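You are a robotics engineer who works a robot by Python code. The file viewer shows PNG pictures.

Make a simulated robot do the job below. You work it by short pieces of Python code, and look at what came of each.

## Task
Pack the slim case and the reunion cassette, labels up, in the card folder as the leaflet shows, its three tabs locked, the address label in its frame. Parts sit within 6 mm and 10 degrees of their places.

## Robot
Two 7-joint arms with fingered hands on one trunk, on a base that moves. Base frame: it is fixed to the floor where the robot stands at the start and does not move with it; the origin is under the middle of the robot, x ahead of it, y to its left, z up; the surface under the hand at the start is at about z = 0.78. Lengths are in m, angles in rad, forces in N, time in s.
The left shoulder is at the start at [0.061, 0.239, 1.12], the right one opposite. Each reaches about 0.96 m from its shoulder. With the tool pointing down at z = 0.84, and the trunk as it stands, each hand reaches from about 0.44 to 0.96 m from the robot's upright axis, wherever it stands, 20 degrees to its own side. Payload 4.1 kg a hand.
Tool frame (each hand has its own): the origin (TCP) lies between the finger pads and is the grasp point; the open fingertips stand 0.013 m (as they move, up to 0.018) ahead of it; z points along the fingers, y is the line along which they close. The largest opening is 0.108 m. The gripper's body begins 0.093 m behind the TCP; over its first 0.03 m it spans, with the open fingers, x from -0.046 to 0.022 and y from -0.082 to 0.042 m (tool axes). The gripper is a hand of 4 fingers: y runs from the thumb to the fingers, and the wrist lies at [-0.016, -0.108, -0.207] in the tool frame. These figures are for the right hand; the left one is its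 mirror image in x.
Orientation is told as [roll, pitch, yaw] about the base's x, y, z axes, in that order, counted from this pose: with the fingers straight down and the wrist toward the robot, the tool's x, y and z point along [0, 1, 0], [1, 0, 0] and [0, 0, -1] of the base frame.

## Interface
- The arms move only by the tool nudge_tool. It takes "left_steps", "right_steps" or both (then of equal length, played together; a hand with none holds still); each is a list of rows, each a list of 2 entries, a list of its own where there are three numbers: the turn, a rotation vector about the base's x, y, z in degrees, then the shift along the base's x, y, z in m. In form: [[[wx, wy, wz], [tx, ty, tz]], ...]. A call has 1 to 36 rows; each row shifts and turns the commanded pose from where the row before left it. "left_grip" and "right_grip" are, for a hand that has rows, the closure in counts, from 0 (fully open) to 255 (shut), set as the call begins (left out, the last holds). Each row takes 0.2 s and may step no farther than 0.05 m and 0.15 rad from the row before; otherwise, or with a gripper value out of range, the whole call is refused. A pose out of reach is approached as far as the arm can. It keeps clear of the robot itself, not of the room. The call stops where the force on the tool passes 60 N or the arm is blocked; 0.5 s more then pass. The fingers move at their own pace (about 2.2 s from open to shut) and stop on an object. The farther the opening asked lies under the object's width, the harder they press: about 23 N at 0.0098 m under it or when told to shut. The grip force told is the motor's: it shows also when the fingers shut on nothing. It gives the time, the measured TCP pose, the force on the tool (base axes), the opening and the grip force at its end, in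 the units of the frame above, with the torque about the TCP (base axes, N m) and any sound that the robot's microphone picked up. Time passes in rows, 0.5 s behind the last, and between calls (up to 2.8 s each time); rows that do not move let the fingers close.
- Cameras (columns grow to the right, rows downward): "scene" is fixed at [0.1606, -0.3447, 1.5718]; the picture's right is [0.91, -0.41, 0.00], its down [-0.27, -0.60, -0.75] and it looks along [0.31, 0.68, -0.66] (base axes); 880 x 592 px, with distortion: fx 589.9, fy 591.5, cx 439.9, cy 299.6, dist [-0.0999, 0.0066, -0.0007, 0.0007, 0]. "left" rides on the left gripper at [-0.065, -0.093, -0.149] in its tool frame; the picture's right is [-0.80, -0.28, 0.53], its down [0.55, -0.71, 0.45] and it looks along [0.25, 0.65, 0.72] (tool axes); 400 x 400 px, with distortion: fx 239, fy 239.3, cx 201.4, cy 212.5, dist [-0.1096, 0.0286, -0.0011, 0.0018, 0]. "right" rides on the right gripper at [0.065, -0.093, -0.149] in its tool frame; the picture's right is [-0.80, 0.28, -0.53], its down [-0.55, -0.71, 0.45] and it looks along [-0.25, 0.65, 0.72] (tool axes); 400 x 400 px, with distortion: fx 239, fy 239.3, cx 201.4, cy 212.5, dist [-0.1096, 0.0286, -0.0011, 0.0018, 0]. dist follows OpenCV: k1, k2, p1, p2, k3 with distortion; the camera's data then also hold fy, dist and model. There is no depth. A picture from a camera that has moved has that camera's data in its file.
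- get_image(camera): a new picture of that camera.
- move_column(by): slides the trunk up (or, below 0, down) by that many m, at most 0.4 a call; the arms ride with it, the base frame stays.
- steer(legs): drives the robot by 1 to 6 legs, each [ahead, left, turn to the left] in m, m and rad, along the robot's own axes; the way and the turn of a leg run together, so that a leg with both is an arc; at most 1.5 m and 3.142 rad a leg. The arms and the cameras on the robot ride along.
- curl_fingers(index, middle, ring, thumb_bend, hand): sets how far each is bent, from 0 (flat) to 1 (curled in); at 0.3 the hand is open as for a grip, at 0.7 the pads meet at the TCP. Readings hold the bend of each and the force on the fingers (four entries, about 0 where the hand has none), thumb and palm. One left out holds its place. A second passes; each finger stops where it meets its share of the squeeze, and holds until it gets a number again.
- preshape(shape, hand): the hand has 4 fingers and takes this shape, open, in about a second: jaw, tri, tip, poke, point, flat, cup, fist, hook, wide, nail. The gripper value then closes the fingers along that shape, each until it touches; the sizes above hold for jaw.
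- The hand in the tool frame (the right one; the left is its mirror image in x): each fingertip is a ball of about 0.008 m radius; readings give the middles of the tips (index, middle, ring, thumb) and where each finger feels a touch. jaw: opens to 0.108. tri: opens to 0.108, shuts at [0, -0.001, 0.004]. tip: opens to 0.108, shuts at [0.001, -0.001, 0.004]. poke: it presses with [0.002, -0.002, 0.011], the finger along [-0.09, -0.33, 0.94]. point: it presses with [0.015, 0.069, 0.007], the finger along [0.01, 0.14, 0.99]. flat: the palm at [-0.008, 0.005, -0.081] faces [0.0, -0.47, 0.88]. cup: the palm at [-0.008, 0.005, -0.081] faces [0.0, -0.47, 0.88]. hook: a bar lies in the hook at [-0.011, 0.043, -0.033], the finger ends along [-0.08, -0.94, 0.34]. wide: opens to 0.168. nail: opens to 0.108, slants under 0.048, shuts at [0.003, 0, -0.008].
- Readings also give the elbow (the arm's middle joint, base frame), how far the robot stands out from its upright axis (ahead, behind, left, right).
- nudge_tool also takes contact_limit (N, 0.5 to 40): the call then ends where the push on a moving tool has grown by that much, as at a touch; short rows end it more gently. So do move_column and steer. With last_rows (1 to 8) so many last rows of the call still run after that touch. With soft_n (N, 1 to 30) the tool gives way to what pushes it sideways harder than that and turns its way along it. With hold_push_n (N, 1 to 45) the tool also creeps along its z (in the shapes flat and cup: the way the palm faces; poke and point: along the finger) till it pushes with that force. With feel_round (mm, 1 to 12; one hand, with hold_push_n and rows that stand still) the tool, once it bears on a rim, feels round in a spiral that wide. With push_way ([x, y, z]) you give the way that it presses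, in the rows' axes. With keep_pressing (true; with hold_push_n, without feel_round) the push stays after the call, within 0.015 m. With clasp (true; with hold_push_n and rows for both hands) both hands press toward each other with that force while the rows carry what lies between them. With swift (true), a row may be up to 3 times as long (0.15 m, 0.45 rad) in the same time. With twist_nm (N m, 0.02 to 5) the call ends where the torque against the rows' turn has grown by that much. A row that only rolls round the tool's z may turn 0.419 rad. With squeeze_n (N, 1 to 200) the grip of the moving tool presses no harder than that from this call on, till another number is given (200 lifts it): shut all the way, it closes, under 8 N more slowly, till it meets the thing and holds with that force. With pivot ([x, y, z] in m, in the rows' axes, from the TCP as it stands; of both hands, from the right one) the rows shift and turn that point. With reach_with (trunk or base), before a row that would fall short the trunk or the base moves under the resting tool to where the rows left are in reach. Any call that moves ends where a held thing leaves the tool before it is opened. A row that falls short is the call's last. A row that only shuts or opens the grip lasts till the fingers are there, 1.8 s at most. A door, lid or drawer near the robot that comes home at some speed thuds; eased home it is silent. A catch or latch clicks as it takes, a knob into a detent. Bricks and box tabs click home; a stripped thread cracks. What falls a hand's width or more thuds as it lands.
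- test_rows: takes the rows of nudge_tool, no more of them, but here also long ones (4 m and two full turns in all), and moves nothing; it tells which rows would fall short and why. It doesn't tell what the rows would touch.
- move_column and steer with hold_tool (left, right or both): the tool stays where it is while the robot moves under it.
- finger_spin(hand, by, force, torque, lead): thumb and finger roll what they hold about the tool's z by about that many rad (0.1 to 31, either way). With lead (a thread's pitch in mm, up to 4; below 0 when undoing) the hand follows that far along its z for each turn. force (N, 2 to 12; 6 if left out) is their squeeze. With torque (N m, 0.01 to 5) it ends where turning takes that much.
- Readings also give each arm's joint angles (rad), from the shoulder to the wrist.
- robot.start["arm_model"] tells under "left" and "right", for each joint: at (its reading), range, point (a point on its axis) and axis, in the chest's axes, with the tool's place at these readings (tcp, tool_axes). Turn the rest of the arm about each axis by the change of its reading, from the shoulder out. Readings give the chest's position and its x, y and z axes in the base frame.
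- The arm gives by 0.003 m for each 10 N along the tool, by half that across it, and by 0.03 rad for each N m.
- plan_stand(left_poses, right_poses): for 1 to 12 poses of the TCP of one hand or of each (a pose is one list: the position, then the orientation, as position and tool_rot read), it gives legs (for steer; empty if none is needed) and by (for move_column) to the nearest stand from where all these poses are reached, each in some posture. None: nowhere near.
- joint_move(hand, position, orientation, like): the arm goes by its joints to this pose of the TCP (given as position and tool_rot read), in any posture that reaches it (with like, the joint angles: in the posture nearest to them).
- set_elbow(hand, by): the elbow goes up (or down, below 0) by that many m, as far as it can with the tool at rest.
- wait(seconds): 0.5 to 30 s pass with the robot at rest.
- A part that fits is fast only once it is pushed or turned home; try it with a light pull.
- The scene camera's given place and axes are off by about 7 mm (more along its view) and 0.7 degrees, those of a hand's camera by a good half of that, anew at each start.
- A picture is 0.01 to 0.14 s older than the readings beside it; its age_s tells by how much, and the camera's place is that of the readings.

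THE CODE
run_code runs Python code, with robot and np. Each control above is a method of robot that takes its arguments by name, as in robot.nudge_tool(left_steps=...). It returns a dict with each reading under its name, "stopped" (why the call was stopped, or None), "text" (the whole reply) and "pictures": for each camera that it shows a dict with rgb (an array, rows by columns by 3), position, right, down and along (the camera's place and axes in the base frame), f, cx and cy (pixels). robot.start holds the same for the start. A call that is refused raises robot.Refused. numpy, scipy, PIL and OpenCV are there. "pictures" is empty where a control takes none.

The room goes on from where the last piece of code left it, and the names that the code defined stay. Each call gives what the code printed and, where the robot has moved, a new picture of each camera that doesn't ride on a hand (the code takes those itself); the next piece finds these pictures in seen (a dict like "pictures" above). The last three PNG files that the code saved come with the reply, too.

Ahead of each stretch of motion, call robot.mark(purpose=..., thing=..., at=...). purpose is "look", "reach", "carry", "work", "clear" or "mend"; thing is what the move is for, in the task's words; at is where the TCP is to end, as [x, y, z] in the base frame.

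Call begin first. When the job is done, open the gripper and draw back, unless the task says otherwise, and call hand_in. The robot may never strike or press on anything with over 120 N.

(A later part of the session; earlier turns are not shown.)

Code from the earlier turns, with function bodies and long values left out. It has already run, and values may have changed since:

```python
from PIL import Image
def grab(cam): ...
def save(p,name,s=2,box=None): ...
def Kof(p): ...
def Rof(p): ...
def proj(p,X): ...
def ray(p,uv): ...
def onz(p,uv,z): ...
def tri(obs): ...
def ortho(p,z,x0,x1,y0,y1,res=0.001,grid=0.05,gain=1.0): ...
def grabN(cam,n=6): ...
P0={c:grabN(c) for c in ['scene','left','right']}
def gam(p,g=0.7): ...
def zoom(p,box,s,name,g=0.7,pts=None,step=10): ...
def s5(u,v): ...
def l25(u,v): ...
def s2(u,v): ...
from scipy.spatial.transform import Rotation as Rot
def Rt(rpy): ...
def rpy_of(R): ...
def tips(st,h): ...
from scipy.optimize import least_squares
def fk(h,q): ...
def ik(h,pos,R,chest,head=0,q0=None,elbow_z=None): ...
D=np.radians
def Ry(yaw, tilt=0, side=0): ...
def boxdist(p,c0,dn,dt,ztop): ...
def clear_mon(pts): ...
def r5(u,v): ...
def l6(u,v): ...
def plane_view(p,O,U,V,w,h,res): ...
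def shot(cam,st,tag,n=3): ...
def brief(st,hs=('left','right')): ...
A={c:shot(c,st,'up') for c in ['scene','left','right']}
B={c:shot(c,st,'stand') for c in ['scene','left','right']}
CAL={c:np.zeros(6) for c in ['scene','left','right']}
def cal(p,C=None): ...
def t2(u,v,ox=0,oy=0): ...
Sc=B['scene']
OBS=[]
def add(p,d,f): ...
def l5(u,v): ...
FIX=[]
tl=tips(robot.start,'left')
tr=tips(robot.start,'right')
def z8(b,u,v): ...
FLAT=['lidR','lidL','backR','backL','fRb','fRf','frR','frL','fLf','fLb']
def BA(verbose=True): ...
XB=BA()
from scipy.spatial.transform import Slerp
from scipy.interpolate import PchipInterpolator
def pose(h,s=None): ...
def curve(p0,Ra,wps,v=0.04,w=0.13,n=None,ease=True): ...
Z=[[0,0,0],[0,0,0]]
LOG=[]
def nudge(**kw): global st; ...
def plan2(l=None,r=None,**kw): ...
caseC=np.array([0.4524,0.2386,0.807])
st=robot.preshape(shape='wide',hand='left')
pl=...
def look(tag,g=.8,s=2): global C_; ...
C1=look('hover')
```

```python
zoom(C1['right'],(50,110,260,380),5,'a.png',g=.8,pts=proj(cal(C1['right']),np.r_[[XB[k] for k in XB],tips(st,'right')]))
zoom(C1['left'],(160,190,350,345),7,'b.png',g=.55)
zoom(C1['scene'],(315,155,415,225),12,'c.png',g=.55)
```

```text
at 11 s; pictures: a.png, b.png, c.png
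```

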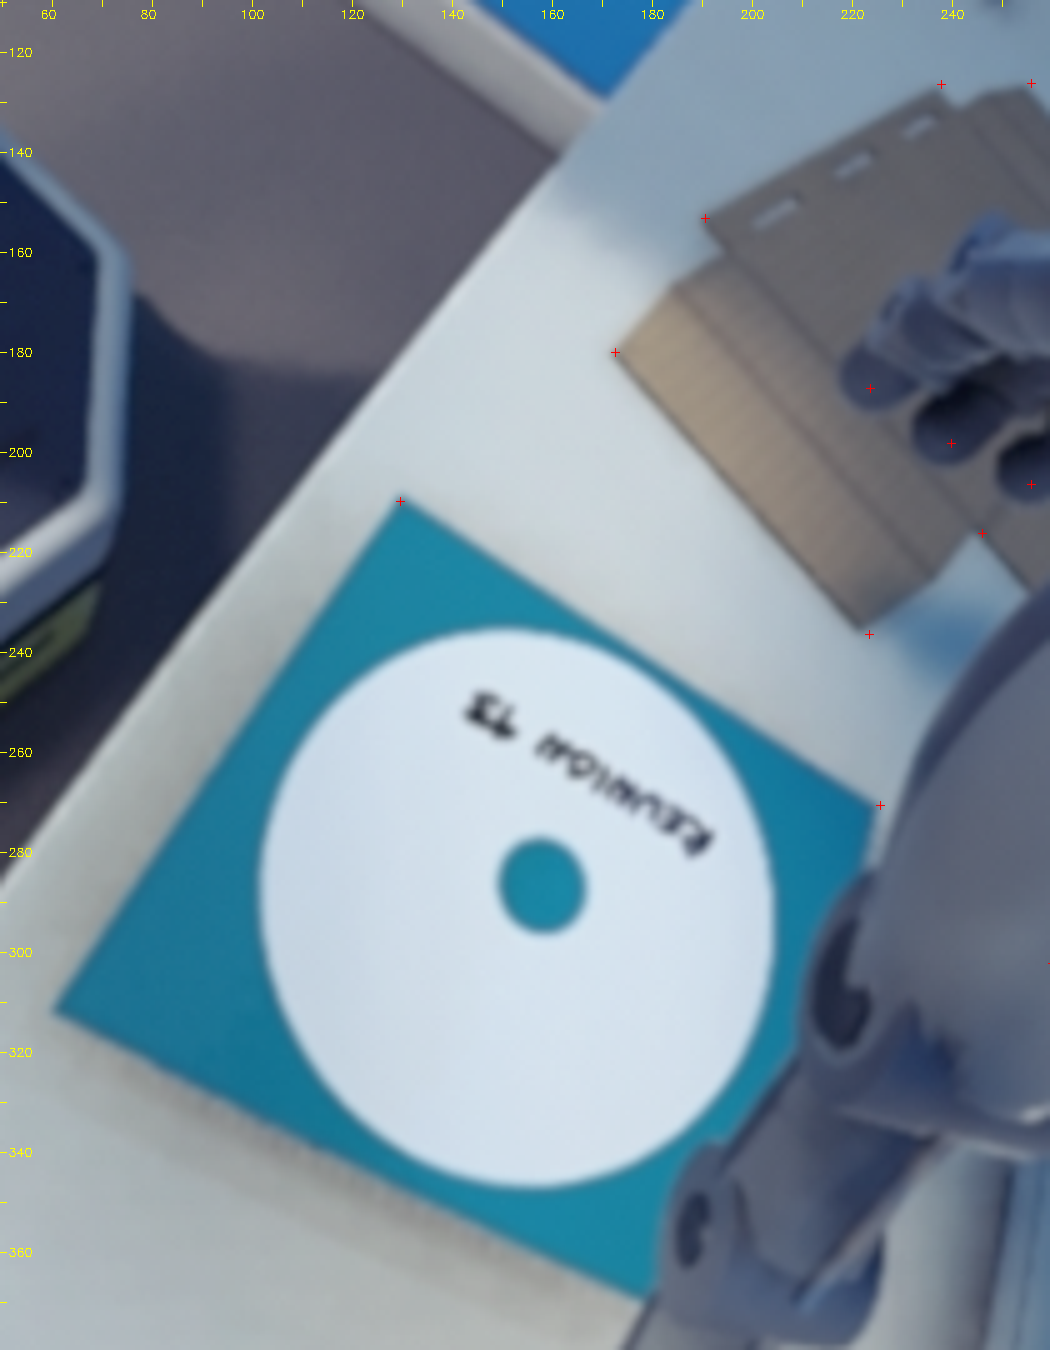

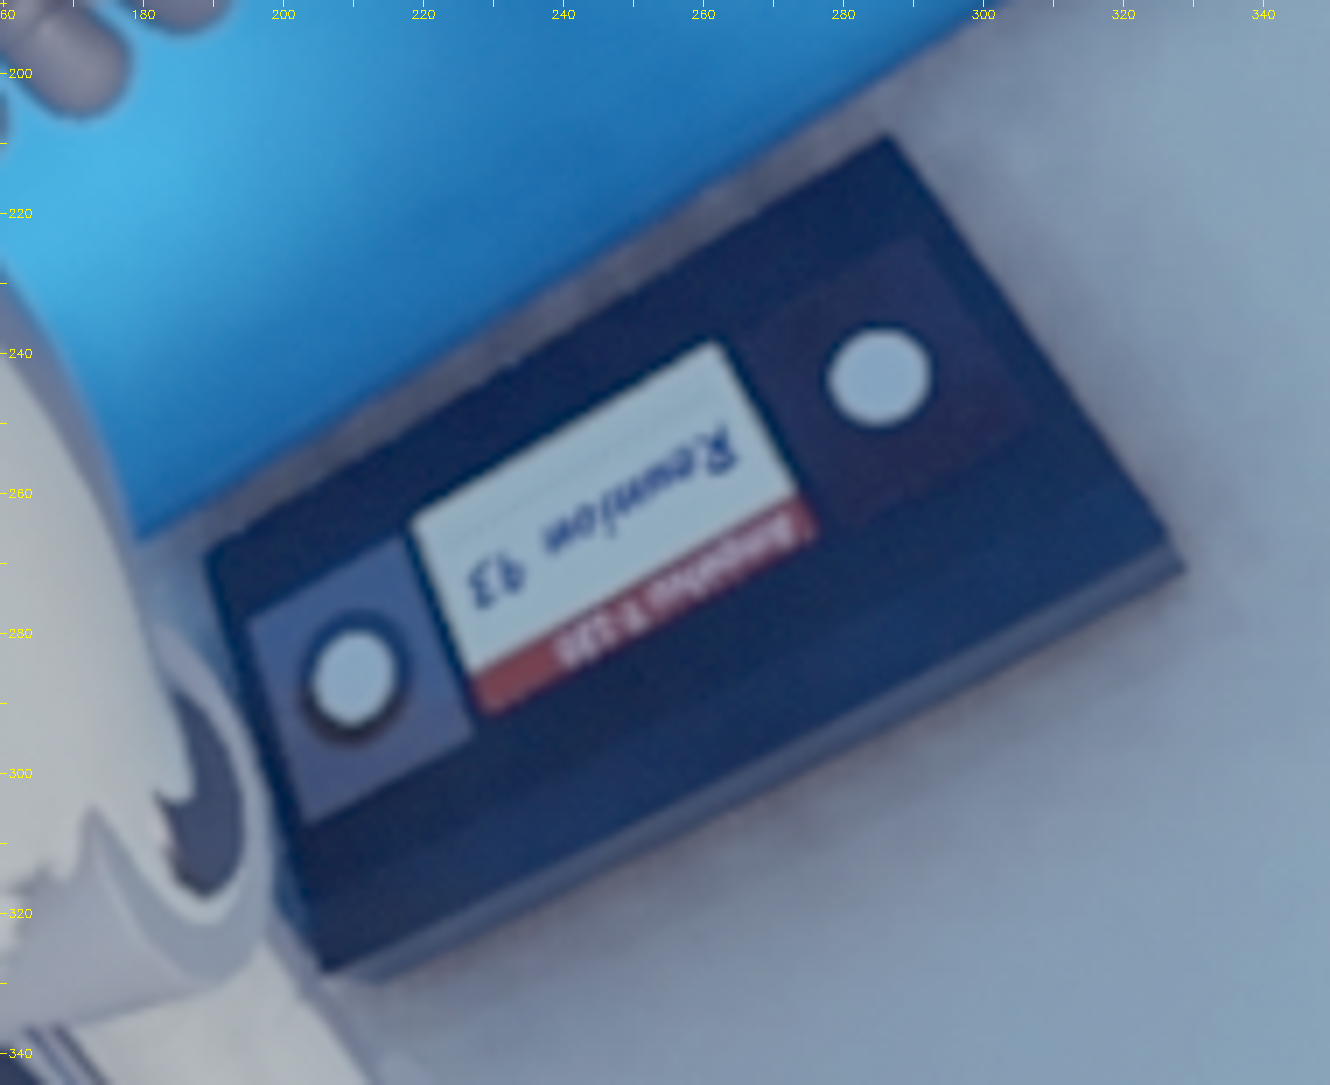

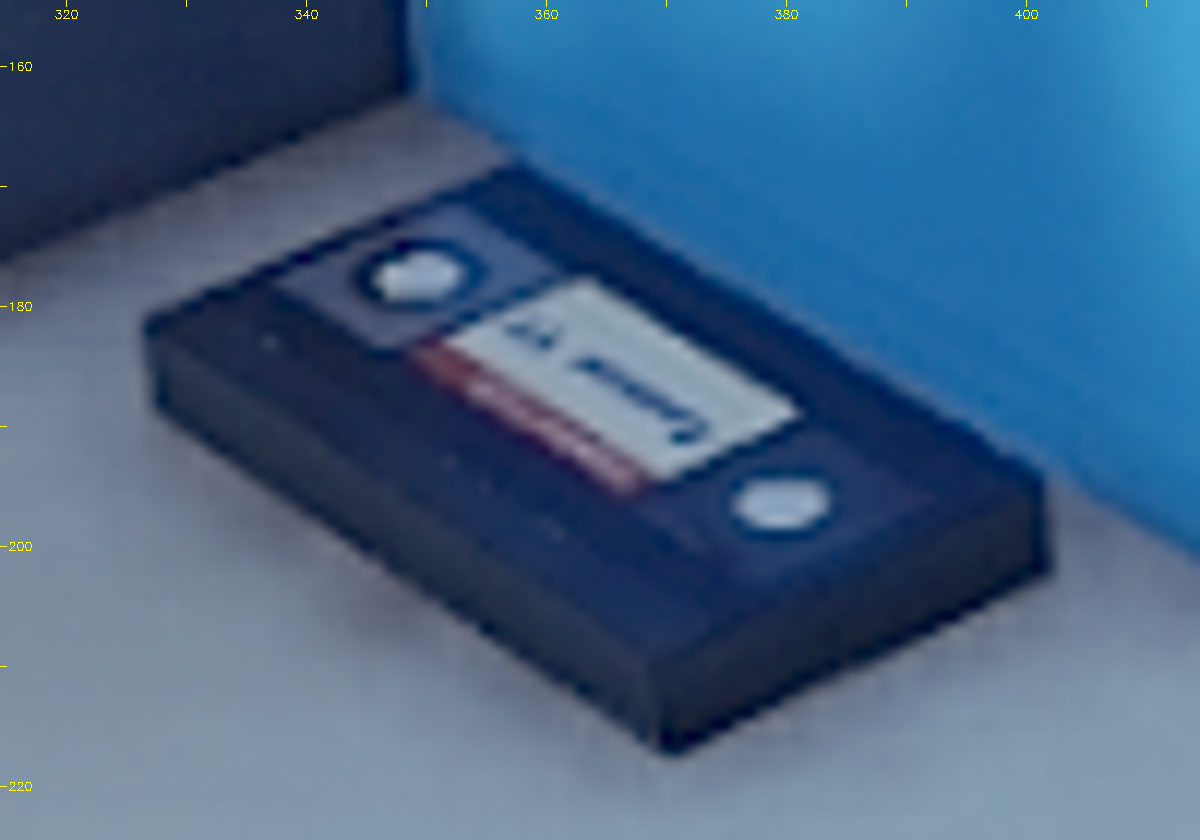

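```python
def zf_(b,s): return lambda u,v:(b[0]+u/s-.5,b[1]+v/s-.5)
f=zf_((50,110),5)
add(C1['right'],dict(caseFL=(402,493),caseBL=(881,806),caseFR=(51,1012),fRf=(613,353),fRb=(861,633),frR=(703,219),frL=(938,90),fLf=(1026,86),backR=(976,533),disc=(542,885)),f)
for X,uv in zip(tips(st,'right')[:3],[(872,376),(946,430),(1029,468)]): FIX.append((C1['right'],X,np.array(f(*uv))))
add(Sc,dict(disc=(779,830),caseFR=(759,1052)),s5)
add(C1['left'],dict(cBR=(888,131),cBL=(203,556),cFL=(322,976),cFR=(1170,535),cFRb=(1188,568),hubR=(880,377),hubL=(354,679),labBR=(716,340),labBL=(411,521)),zf_((160,190),7))
add(C1['scene'],dict(cBR=(1046,478),cBL=(516,161),cFL=(143,324),cFR=(662,662),cFRb=(671,759),hubR=(782,503),hubL=(418,275),labBR=(803,412),labBL=(590,277)),zf_((315,155),12))
add(P0['left'],dict(hubR=(686,254),hubL=(476,489),cBL=(415,431),cFL=(460,674),cFRb=(832,333)),zf_((0,270),6))
XB=BA()
```

```text
scene [0.11 0.12 0.21] [-1.3 -2.7 -5.6]
left [ 0.35 -0.27  0.12] [-0.4  3.4  9.6]
right [ 0.15 -0.21  0.19] [-1.5 -3.5  0.8]
zf 0.7836597974767321 zc 0.806716459537033
backL [0.4769 0.6489 0.7836] [('sstand', [-0.4, -0.4]), ('lstart', [-0.9, 0.3]), ('lstand', [0.1, 0.1]), ('rstand', [2.7, 0.3])]
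backR [0.4784 0.4512 0.7837] [('sstand', [0.3, 0.6]), ('lstart', [-0.1, -0.0]), ('lup', [0.0, -0.5]), ('rstand', [-1.6, 0.4]), ('rhover', [0.3, 0.0])]
bot [0.643  0.1496 0.7955] [('sstand', [0.3, -0.0]), ('rstart', [-0.2, 0.1])]
c56 [0.6516 0.2581 0.87  ] [('sstand', [-1.0, -0.6]), ('rstart', [0.6, -0.4]), ('lstart', [1.0, 0.5])]
c67 [0.6835 0.1647 0.869 ] [('sstand', [0.0, 1.4]), ('rstart', [-0.6, -0.4]), ('lstart', [-0.0, -0.6])]
cBL [0.5317 1.0241 0.8044] [('lhover', [0.0, -0.1]), ('shover', [-0.0, 0.2]), ('lstart', [-0.2, 0.0])]
cBR [0.5905 0.8498 0.8053] [('lhover', [-0.0, -0.0]), ('shover', [-0.1, 0.0])]
cFL [0.4372 0.994  0.8031] [('lhover', [0.1, -0.4]), ('shover', [-0.1, -0.1]), ('lstart', [0.1, 0.5])]
cFR [0.4953 0.8177 0.8045] [('lhover', [-0.0, -0.1]), ('shover', [-0.1, 0.1])]
cFRb [0.4948 0.8172 0.7831] [('lhover', [-0.1, -0.0]), ('shover', [-0.4, -0.4]), ('lstart', [0.6, -0.2])]
caseBL [0.4976 0.3205 0.8067] [('sstand', [-0.5, 0.0]), ('lstart', [-0.6, 0.4]), ('lup', [1.0, -1.1]), ('rstand', [1.1, -1.7]), ('rhover', [-0.4, -0.4])]
caseBR [0.539  0.2022 0.8067] [('sstand', [0.3, -0.3]), ('rstand', [-0.2, 0.4])]
caseFL [0.365  0.275  0.8067] [('sstand', [-0.2, -0.4]), ('rhover', [-0.2, 0.2])]
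caseFR [0.4049 0.1576 0.8068] [('rhover', [0.1, -0.0]), ('sstand', [0.0, 0.4])]
disc [0.449  0.2376 0.8085] [('rhover', [0.0, 0.1]), ('sstand', [-0.2, -0.1])]
fLb [0.4652 0.72   0.7837] [('sstand', [0.5, 0.1]), ('lstand', [0.0, 0.6])]
fLf [0.3539 0.7184 0.7837] [('sstand', [0.1, -0.2]), ('lstart', [0.3, 0.1]), ('lup', [0.4, -0.2]), ('lstand', [-0.4, 0.3]), ('rhover', [0.2, -0.1])]
fRb [0.4709 0.3792 0.7836] [('sstand', [0.4, -0.1]), ('lstart', [-0.1, 0.6]), ('lup', [0.4, -0.5]), ('rstand', [-0.0, 0.6]), ('rhover', [0.7, -0.0])]
fRf [0.3585 0.3766 0.7836] [('sstand', [0.1, 0.0]), ('rhover', [0.0, -0.1])]
frL [0.333  0.6443 0.7836] [('sstand', [0.2, -0.2]), ('lstart', [-0.1, -0.1]), ('lup', [0.2, 0.0]), ('rhover', [-0.1, -0.7])]
frR [0.3359 0.4498 0.7837] [('sstand', [-0.5, -0.2]), ('lstart', [-0.7, -0.1]), ('lup', [1.2, -0.1]), ('rhover', [-0.2, 0.1])]
hubL [0.4965 0.9833 0.8052] [('lhover', [0.0, -0.1]), ('shover', [0.0, 0.3]), ('lstart', [-0.2, 0.2])]
hubR [0.537  0.8617 0.8057] [('lhover', [0.0, -0.2]), ('shover', [0.1, 0.2]), ('lstart', [-0.2, 0.2])]
labBL [0.5294 0.9676 0.8053] [('lhover', [-0.0, -0.2]), ('shover', [-0.4, 0.2])]
labBR [0.5528 0.893  0.807 ] [('lhover', [0.0, 0.0]), ('shover', [0.0, -0.0])]
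leafLL [0.5738 0.3468 0.7855] [('sstand', [0.1, -0.0]), ('lstart', [0.1, -0.3]), ('lup', [-0.1, 0.5])]
leafTL [0.7144 0.3967 1.0459] [('sstand', [-0.0, -0.7]), ('lstart', [0.1, 0.8]), ('lup', [0.4, -0.7])]
lidL [0.6827 0.6499 0.7836] [('sstand', [0.2, -0.1]), ('lup', [-0.4, 0.1]), ('lstand', [0.5, -0.3]), ('rstand', [-0.3, 0.0])]
lidR [0.6822 0.4564 0.7838] [('sstand', [0.6, 0.4]), ('lstart', [0.4, 0.7]), ('lup', [-1.0, -1.1]), ('lstand', [-0.2, 0.7]), ('rstand', [-0.2, 0.4])]
x2356 [0.6929 0.2733 0.9451] [('rstart', [-0.0, -0.1]), ('lstart', [0.2, 0.1])]
[[-0.3, 0.2], [-0.6, 0.0], [-1.7, 0.5], [-1.0, -1.9], [0.9, -2.3], [-0.7, -0.6], [0.4, 0.7], [0.4, 0.7], [-0.5, 1.4], [0.7, 1.6], [0.1, 2.2]]
at 11 s; pictures: none, as the robot has not moved
```

```python
caseC=np.mean([XB[k] for k in ['caseBL','caseBR','caseFL','caseFR']],0)
dv=(XB['caseBL']-XB['caseBR'])+(XB['caseFL']-XB['caseFR']); du=(XB['caseBL']-XB['caseFL'])+(XB['caseBR']-XB['caseFR'])
cyaw=(np.degrees(np.arctan2(dv[1],dv[0]))+np.degrees(np.arctan2(du[1],du[0]))+90)/2
Rg=Ry(cyaw); pg=caseC+Rg[:,0]*0.009; pg[2]=0.802; print(caseC,cyaw,pg)
robot.mark(purpose='reach',thing='slim case',at=pg.tolist())
nudge(**plan2(r=[([pg[0],pg[1],0.84],Rg),(pg,Rg)],v=0.022)); brief(st,['right'])
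nudge(right_steps=[Z]*3,right_grip=100,squeeze_n=10); brief(st,['right']); print(st['text'])
print(tips(st,'right').round(4))
C2=look('casegrip')
```

```text
[0.45160404 0.23881687 0.80671648] 108.86128640660371 [0.4430873  0.23590737 0.802     ]
t 12.7 stopped None base [-0.1023, 0.3038, 0.124] chest [-0.0998, 0.3047, 1.2466]
  right [0.4438, 0.2342, 0.8018] [1.000e-01 4.000e-01 1.089e+02] F [-0.5, 0.9, 0.4] M [-0.02, 0.0, 0.0] w 0.1468 ff [0.0, 0.1, 0.0, 0.0, 0.0, 0.1] elb [0.3225, -0.1271, 1.1612] q [1.03, 0.935, -1.415, 1.84, 1.745, -0.763, -0.911]
t 14.6 stopped None base [-0.1023, 0.3038, 0.124] chest [-0.1006, 0.3056, 1.2465]
  right [0.4452, 0.2355, 0.8054] [ -0.3   0.8 108.9] F [-1.1, 1.7, 5.9] M [-0.15, -0.08, -0.02] w 0.1169 ff [7.7, 2.8, 1.2, 0.0, 9.5, 0.0] elb [0.3228, -0.1261, 1.1623] q [1.035, 0.937, -1.417, 1.845, 1.738, -0.764, -0.901]
t: 14.6
left_position: [0.4684, 0.8899, 0.9805]
left_tool_rot: [0.0, -0.001, 0.331]
left_contact_force: [-0.2, 0.2, 0.0]
left_mean force: [-0.06, -0.16, -0.19]
left_moment: [0.04, -0.03, -0.01]
left_grip_width: 0.1268
left_finger_force: 0.0
left_shape: wide
left_bend: [0.26, 0.26, 0.25, 0.02]
left_finger forces: [0.0, 0.0, 0.1, 0.0, 0.0, 0.0]
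left_fingertips: [[-0.0082, 0.0703, -0.0019], [0.01, 0.0709, -0.0008], [0.0284, 0.0711, -0.0055], [0.0082, -0.0714, -0.0038]]
left_joint angles: [0.431, 1.285, -0.461, 1.859, 0.871, -1.134, 0.833]
left_elbow: [0.0187, 0.918, 1.1575]
right_position: [0.4452, 0.2355, 0.8054]
right_tool_rot: [-0.005, 0.014, 1.9]
right_contact_force: [-1.1, 1.7, 5.9]
right_mean force: [0.11, 0.17, 2.58]
right_moment: [-0.15, -0.08, -0.02]
right_grip_width: 0.1169
right_finger_force: 5.4
right_shape: wide
right_bend: [0.29, 0.29, 0.28, 0.12]
right_finger forces: [7.7, 2.8, 1.2, 0.0, 9.5, 0.0]
right_fingertips: [[0.0087, 0.0647, 0.003], [-0.0098, 0.0653, 0.0032], [-0.0282, 0.0651, -0.0003], [-0.0083, -0.0697, -0.0026]]
right_touch: [[0.0092, 0.0578, -0.0004], [-0.0102, 0.0592, 0.003], [-0.0272, 0.0596, -0.0008], [-0.0084, -0.0663, 0.0015]]
right_joint angles: [1.035, 0.937, -1.417, 1.845, 1.738, -0.764, -0.901]
right_elbow: [0.3228, -0.1261, 1.1623]
right joints allow a turn about the tool's z of: [2.618, -3.491]
trunk travel left (down, up): [-0.755, 0.185]
robot x, y, heading: [-0.1023, 0.3038, 0.124]
stands out: [0.726, 0.289, 0.672, 0.551]
chest position: [-0.1006, 0.3056, 1.2465]
chest axes: [[0.9923, 0.1236, -0.0031], [-0.1236, 0.9923, -0.0013], [0.003, 0.0017, 1.0]]
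[[0.4161 0.2939 0.8015]
 [0.4334 0.3004 0.8013]
 [0.4508 0.3062 0.8049]
 [0.4756 0.1723 0.809 ]]
at 15 s; pictures: scene, hands.png
```

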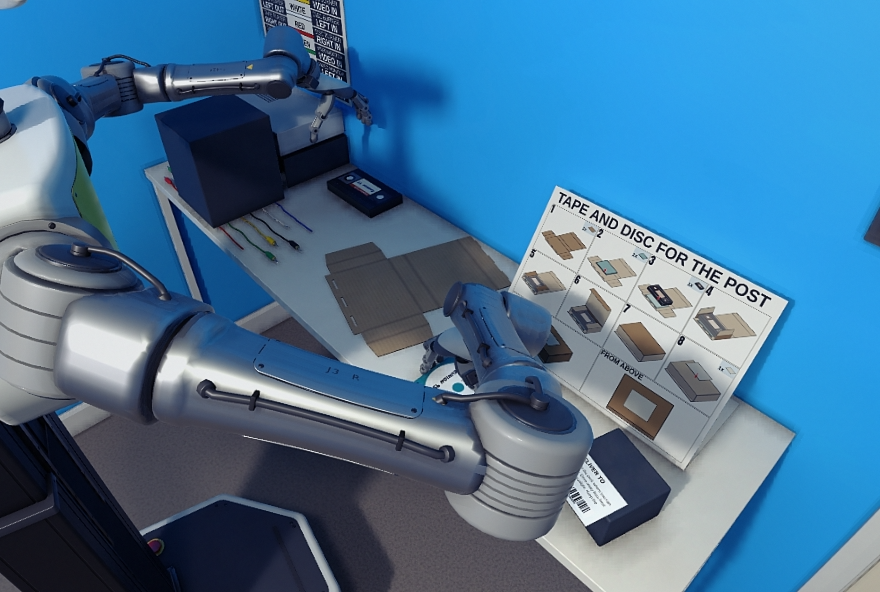

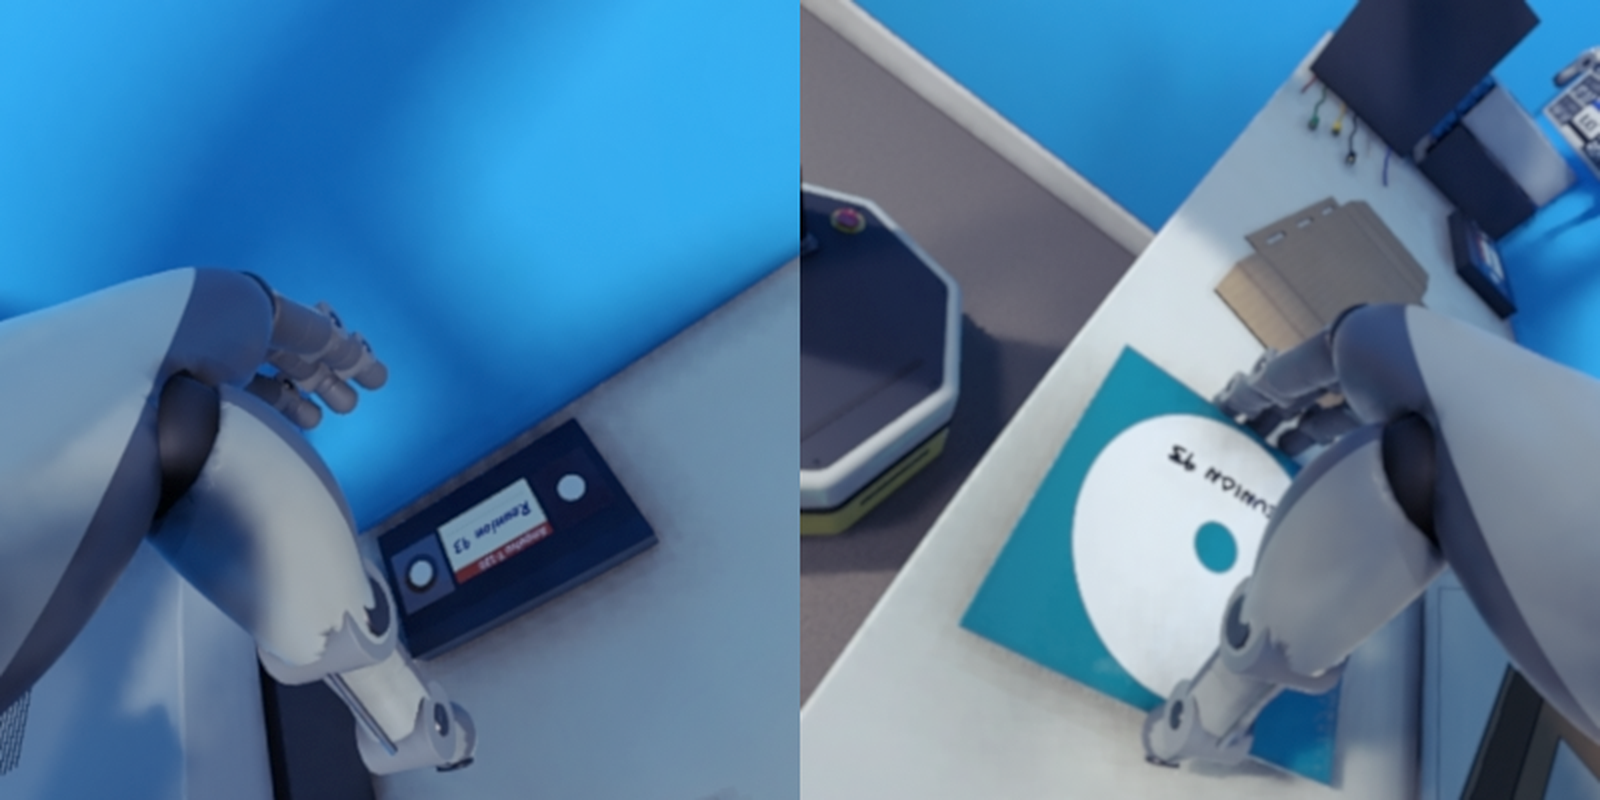

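```python
p=cal(C2['right']);Pp,Rr_=pose('right')
tch=Pp+np.array(st['right_touch'])@Rr_.T;print(tch.round(4))
zoom(C2['right'],(70,160,290,400),5,'a.png',g=.8,pts=proj(p,np.r_[[XB[k] for k in XB],tips(st,'right'),tch]))
f=lambda u,v:t2(u,v,800,0)
for uv in [f(1126,344),f(959,624),f(1217,546),f(1333,786)]: print(onz(p,uv,0.807).round(4),onz(p,uv,0.803).round(4))
```

```text
[[0.4178 0.2872 0.8049]
 [0.4357 0.2948 0.8016]
 [0.4517 0.3007 0.8055]
 [0.4746 0.1755 0.8049]]
[[0.3652 0.2672 0.807 ]] [[0.3641 0.2709 0.803 ]]
[[0.4075 0.1511 0.807 ]] [[0.4075 0.1518 0.803 ]]
[[0.4508 0.2336 0.807 ]] [[0.452  0.2364 0.803 ]]
[[0.5417 0.2    0.807 ]] [[0.5454 0.202  0.803 ]]
at 15 s; pictures: a.png
```

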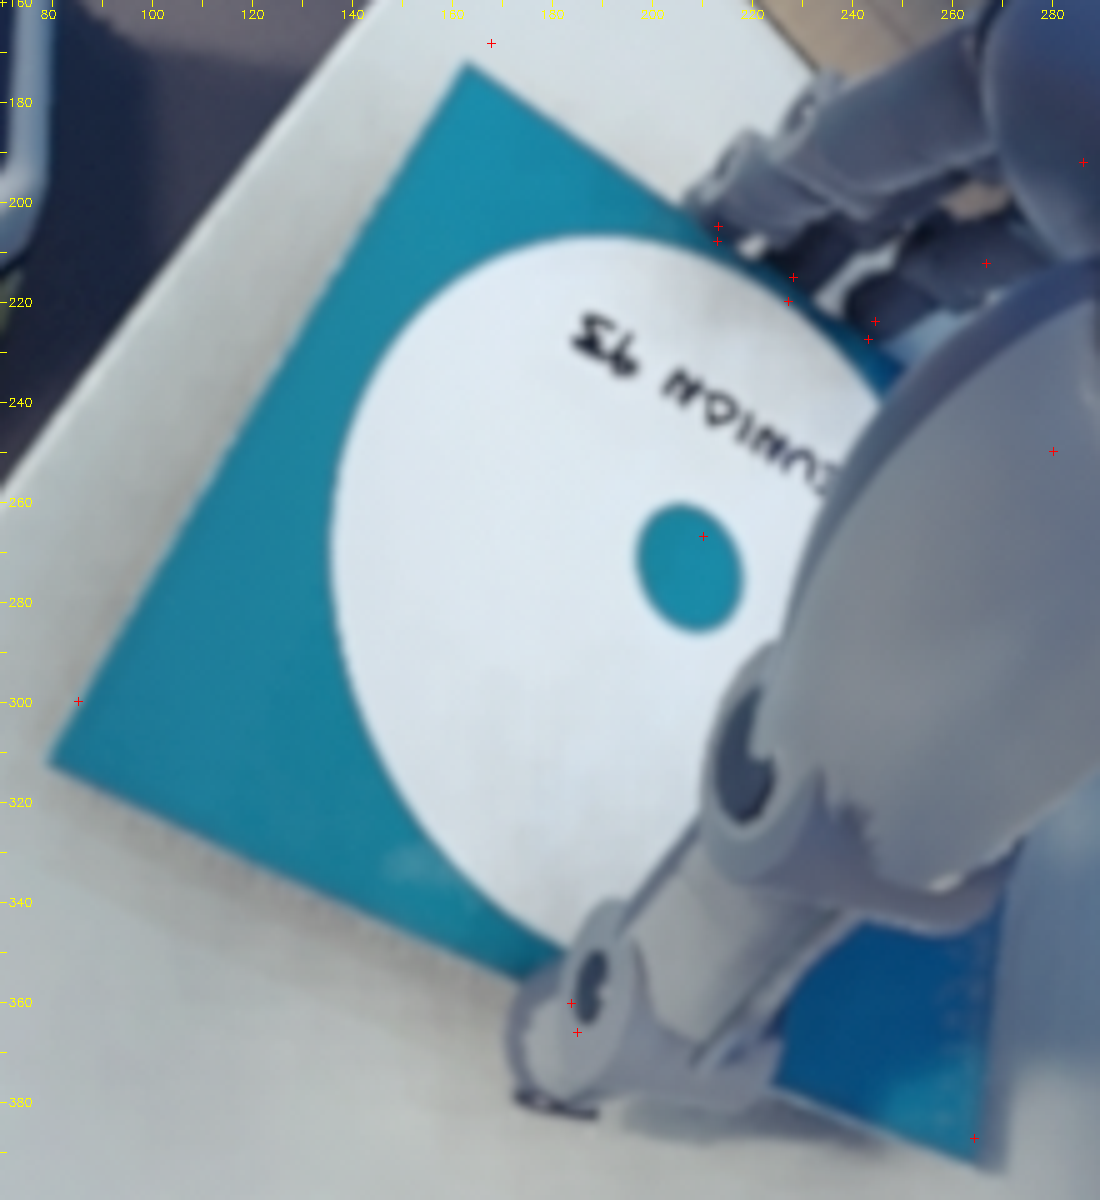

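```python
robot.mark(purpose='mend',thing='slim case',at=pg.tolist())
ax=Rg[:,0]  # tool x, horizontal
rv=np.degrees(Rot.from_matrix(Ry(cyaw,-2.6)@Rg.T).as_rotvec())
nudge(right_steps=[Z,[rv.tolist(),[0,0,0]]],right_grip=45); brief(st,['right']); print(tips(st,'right').round(4))
```

```text
t 16.7 stopped None base [-0.1023, 0.3038, 0.124] chest [-0.1, 0.3041, 1.2476]
  right [0.4444, 0.2345, 0.8042] [ -0.3  -2.5 109. ] F [0.3, 0.0, 1.2] M [-0.05, 0.0, -0.04] w 0.1378 ff [0.1, 0.1, 0.0, 0.0, 0.4, 0.0] elb [0.3171, -0.1302, 1.1561] q [1.0, 0.942, -1.379, 1.826, 1.806, -0.761, -0.984]
[[0.4107 0.3039 0.8135]
 [0.4275 0.3105 0.8138]
 [0.4457 0.3157 0.817 ]
 [0.4779 0.1652 0.8063]]
at 17 s; pictures: scene
```

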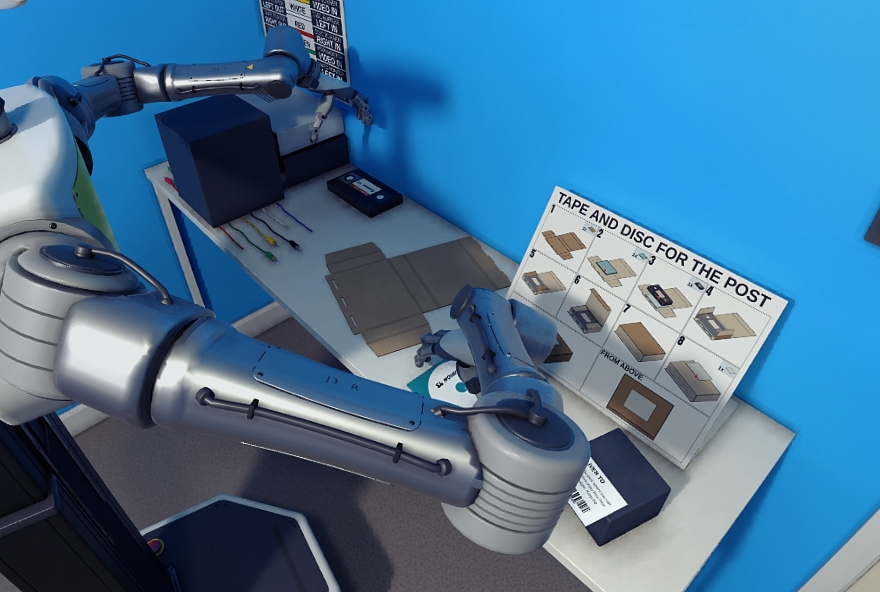

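```python
print(st.get('right_touch'),st['right_fingertips'],st['right_bend'])
C3=look('caseopen')
p=cal(C3['right'])
zoom(C3['right'],(70,150,290,400),5,'a.png',g=.8,pts=proj(p,np.r_[tips(st,'right')]))
```

```text
[None, None, None, [-0.0086, -0.0715, 0.0023]] [[0.0092, 0.0769, -0.006], [-0.0088, 0.0777, -0.0061], [-0.0278, 0.0768, -0.0093], [-0.0091, -0.0763, -0.0054]] [0.23, 0.23, 0.21, 0.0]
at 17 s; pictures: hands.png, a.png
```

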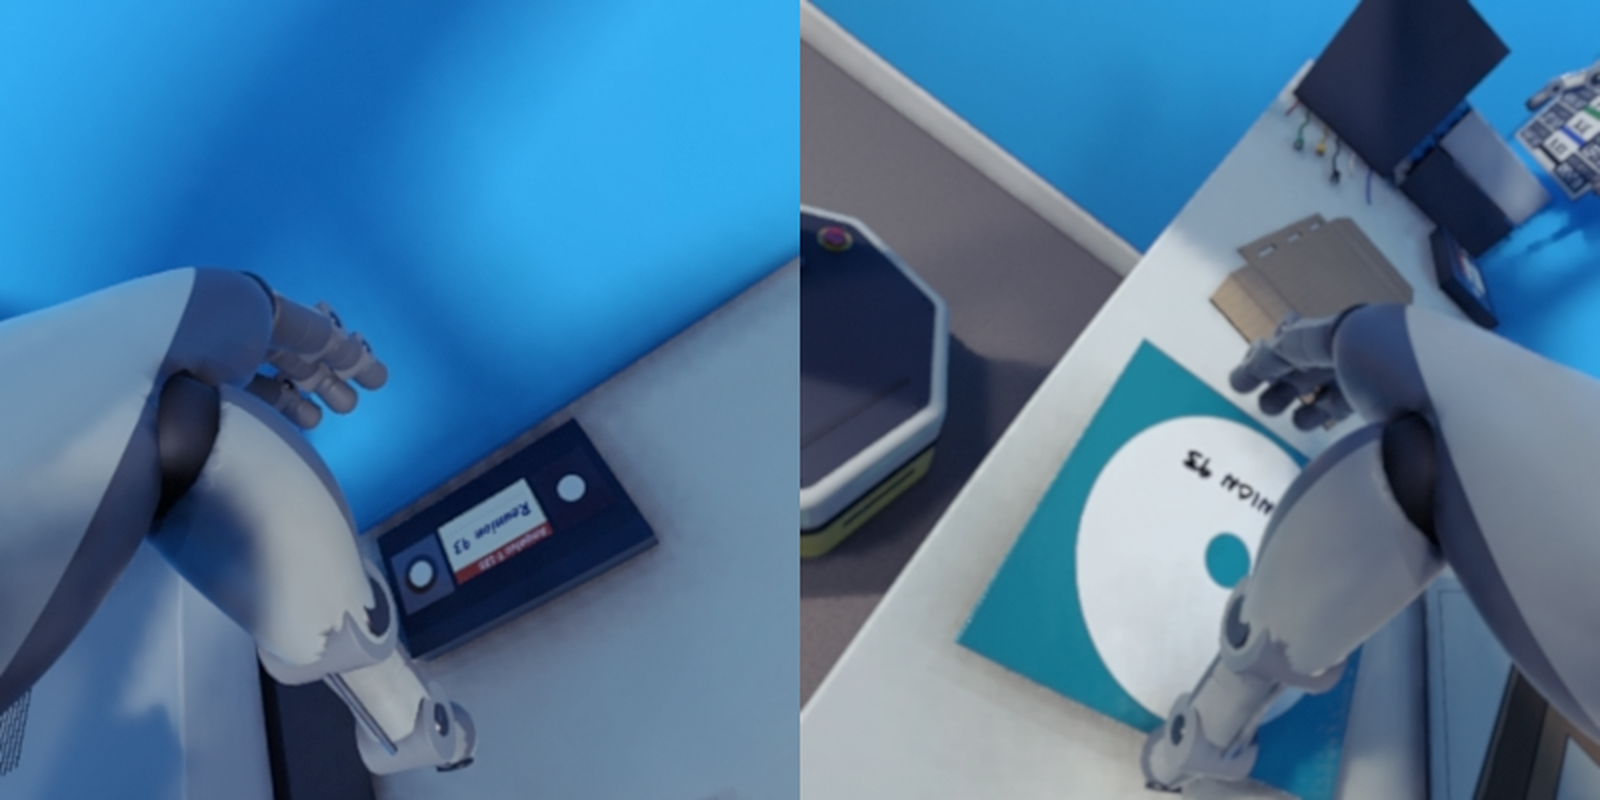

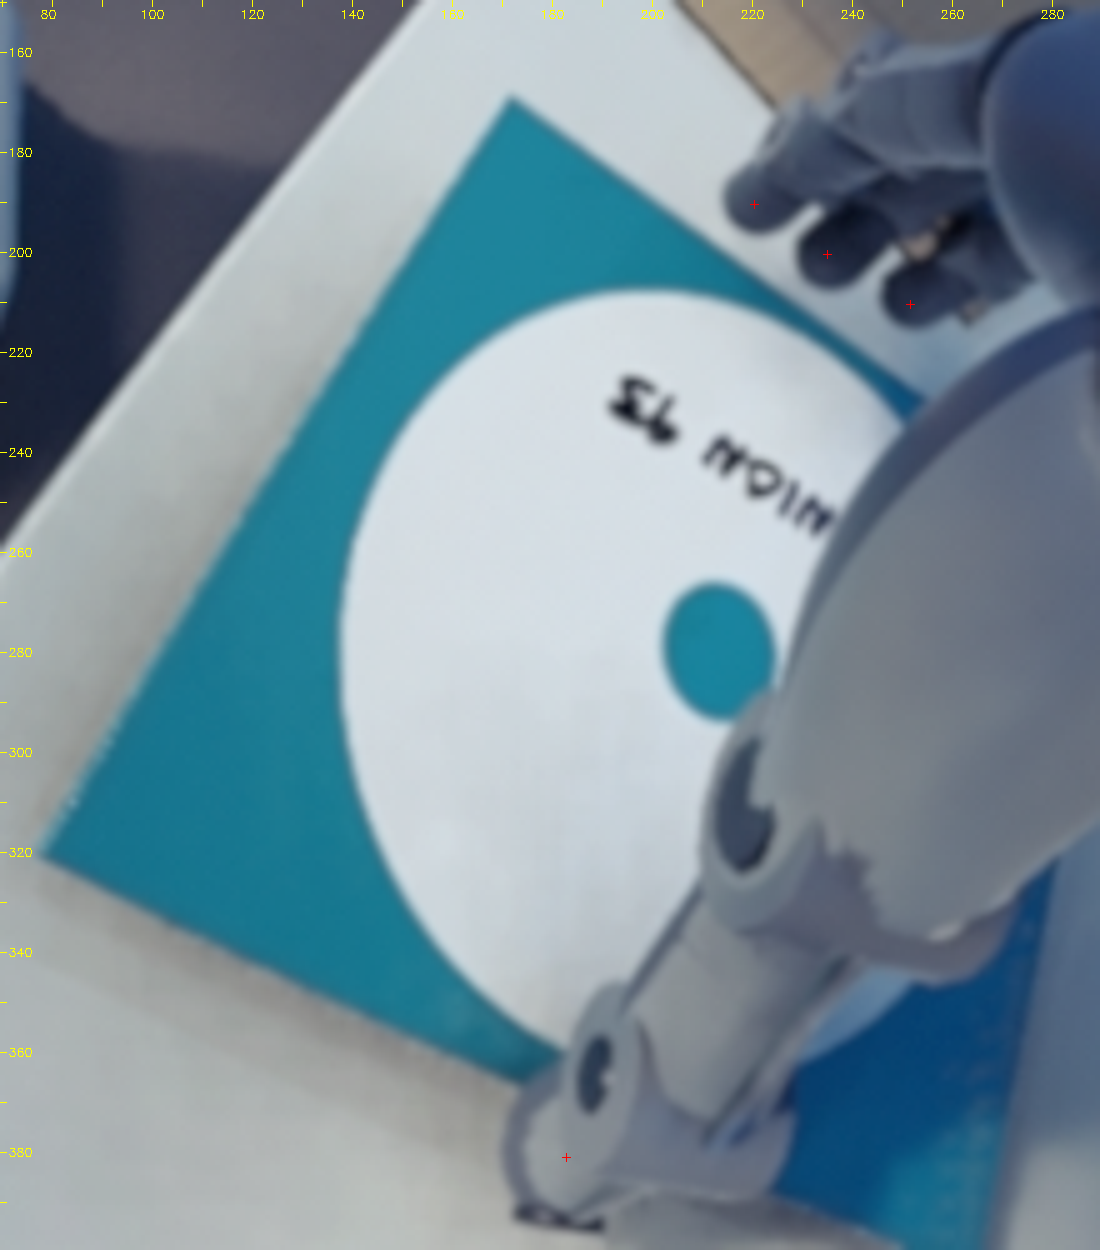

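```python
def fit_rigid(obs,x0,prior=None,lines=()):
    # obs: (shot, model point, uv); x=[x,y,z,yaw,pitch,roll]; lines: (shot, A, B, uv)
    def T(x,M): return x[:3]+Rot.from_euler('ZYX',x[3:6]).apply(M)
    def f(x):
        r=[proj(cal(p),T(x,M))[0]-uv for p,M,uv in obs]
        for p,A_,B_,uv in lines:
            s=np.linspace(0,1,60)[:,None]; q=proj(cal(p),T(x,np.array(A_)*(1-s)+np.array(B_)*s))
            i=min(np.argmin(np.linalg.norm(q-uv,axis=1)),58); d=q[i+1]-q[i]; d/=np.linalg.norm(d)
            r.append([d[0]*(uv[1]-q[i][1])-d[1]*(uv[0]-q[i][0])])
        if prior is not None: r.append((x-x0)/prior)
        return np.concatenate(r)
    s=least_squares(f,x0,x_scale=[.001]*3+[.01]*3)
    return s.x,s.fun.round(1)
# case model: u along 18.9deg (142), v along 108.9 (125)
FL,FR,BL,BR=[(-.071,.0625,0),(-.071,-.0625,0),(.071,.0625,0),(.071,-.0625,0)]
dc=(-0.0025,0,0)
x0=np.array([*caseC,D(18.9),0,0])
f=zf_((50,110),5);p=C1['right']
x,r=fit_rigid([(p,FL,f(402,493)),(p,BL,f(881,806)),(p,FR,f(51,1012)),(p,dc,f(542,885))],x0,lines=[(p,FR,BR,np.array(f(640,1298)))]);print(x[:3].round(4),np.degrees(x[3:]).round(1),r)
f=zf_((70,160),5);p=C2['right']
x,r=fit_rigid([(p,FL,f(466,60)),(p,FR,f(47,763)),(p,dc,f(690,567)),(p,BR,f(985,1170))],x0,lines=[(p,FL,BL,np.array(f(680,205)))]);print(x[:3].round(4),np.degrees(x[3:]).round(1),r)
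f=zf_((70,150),5);p=C3['right']
x,r=fit_rigid([(p,FL,f(512,95)),(p,FR,f(40,857)),(p,dc,f(719,650))],x0,lines=[(p,FL,BL,np.array(f(920,398))),(p,FR,BR,np.array(f(520,1082))),(p,FR,BR,np.array(f(900,1243))),(p,BL,BR,np.array(f(1010,1100)))]);print(x[:3].round(4),np.degrees(x[3:]).round(1),r)
```

```text
[0.4518 0.2399 0.8054] [18.9  0.  -0.1] [-0.2 -0.1  0.  -0.1  0.2 -0.1  0.   0.1 -0.2]
[0.4531 0.2338 0.8072] [19.9 -0.8 -0.2] [ 0.2 -0.  -0.2  0.   0.2  0.   0.  -0.2 -0.2]
[0.4583 0.2304 0.8099] [18.9  0.7  8.6] [-0.1 -0.1  0.2 -0.1 -0.1 -0.   0.  -0.3  0.1  0. ]
at 17 s; pictures: none, as the robot has not moved
```

```python
robot.mark(purpose='mend',thing='slim case',at=[0.447,0.230,0.815])
nudge(right_steps=[[[0,0,0],[0,0,0.004]],[[0,0,0],[0,0,0.004]],[[0,0,0],[0,0,0.003]]]); brief(st,['right'])
C4=look('caseup')
zoom(C4['right'],(70,150,290,400),5,'a.png',g=.8,pts=proj(cal(C4['right']),np.r_[tips(st,'right')]))
```

```text
t 17.7 stopped None base [-0.1023, 0.3038, 0.124] chest [-0.1001, 0.304, 1.2476]
  right [0.444, 0.2352, 0.8143] [ -0.3  -2.5 108.9] F [-0.2, 0.7, -0.1] M [0.04, 0.01, -0.02] w 0.1372 ff [0.0, 0.0, 0.1, 0.0, 0.0, 0.0] elb [0.3173, -0.1333, 1.1597] q [1.011, 0.956, -1.37, 1.845, 1.81, -0.77, -0.969]
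at 18 s; pictures: scene, hands.png, a.png
```

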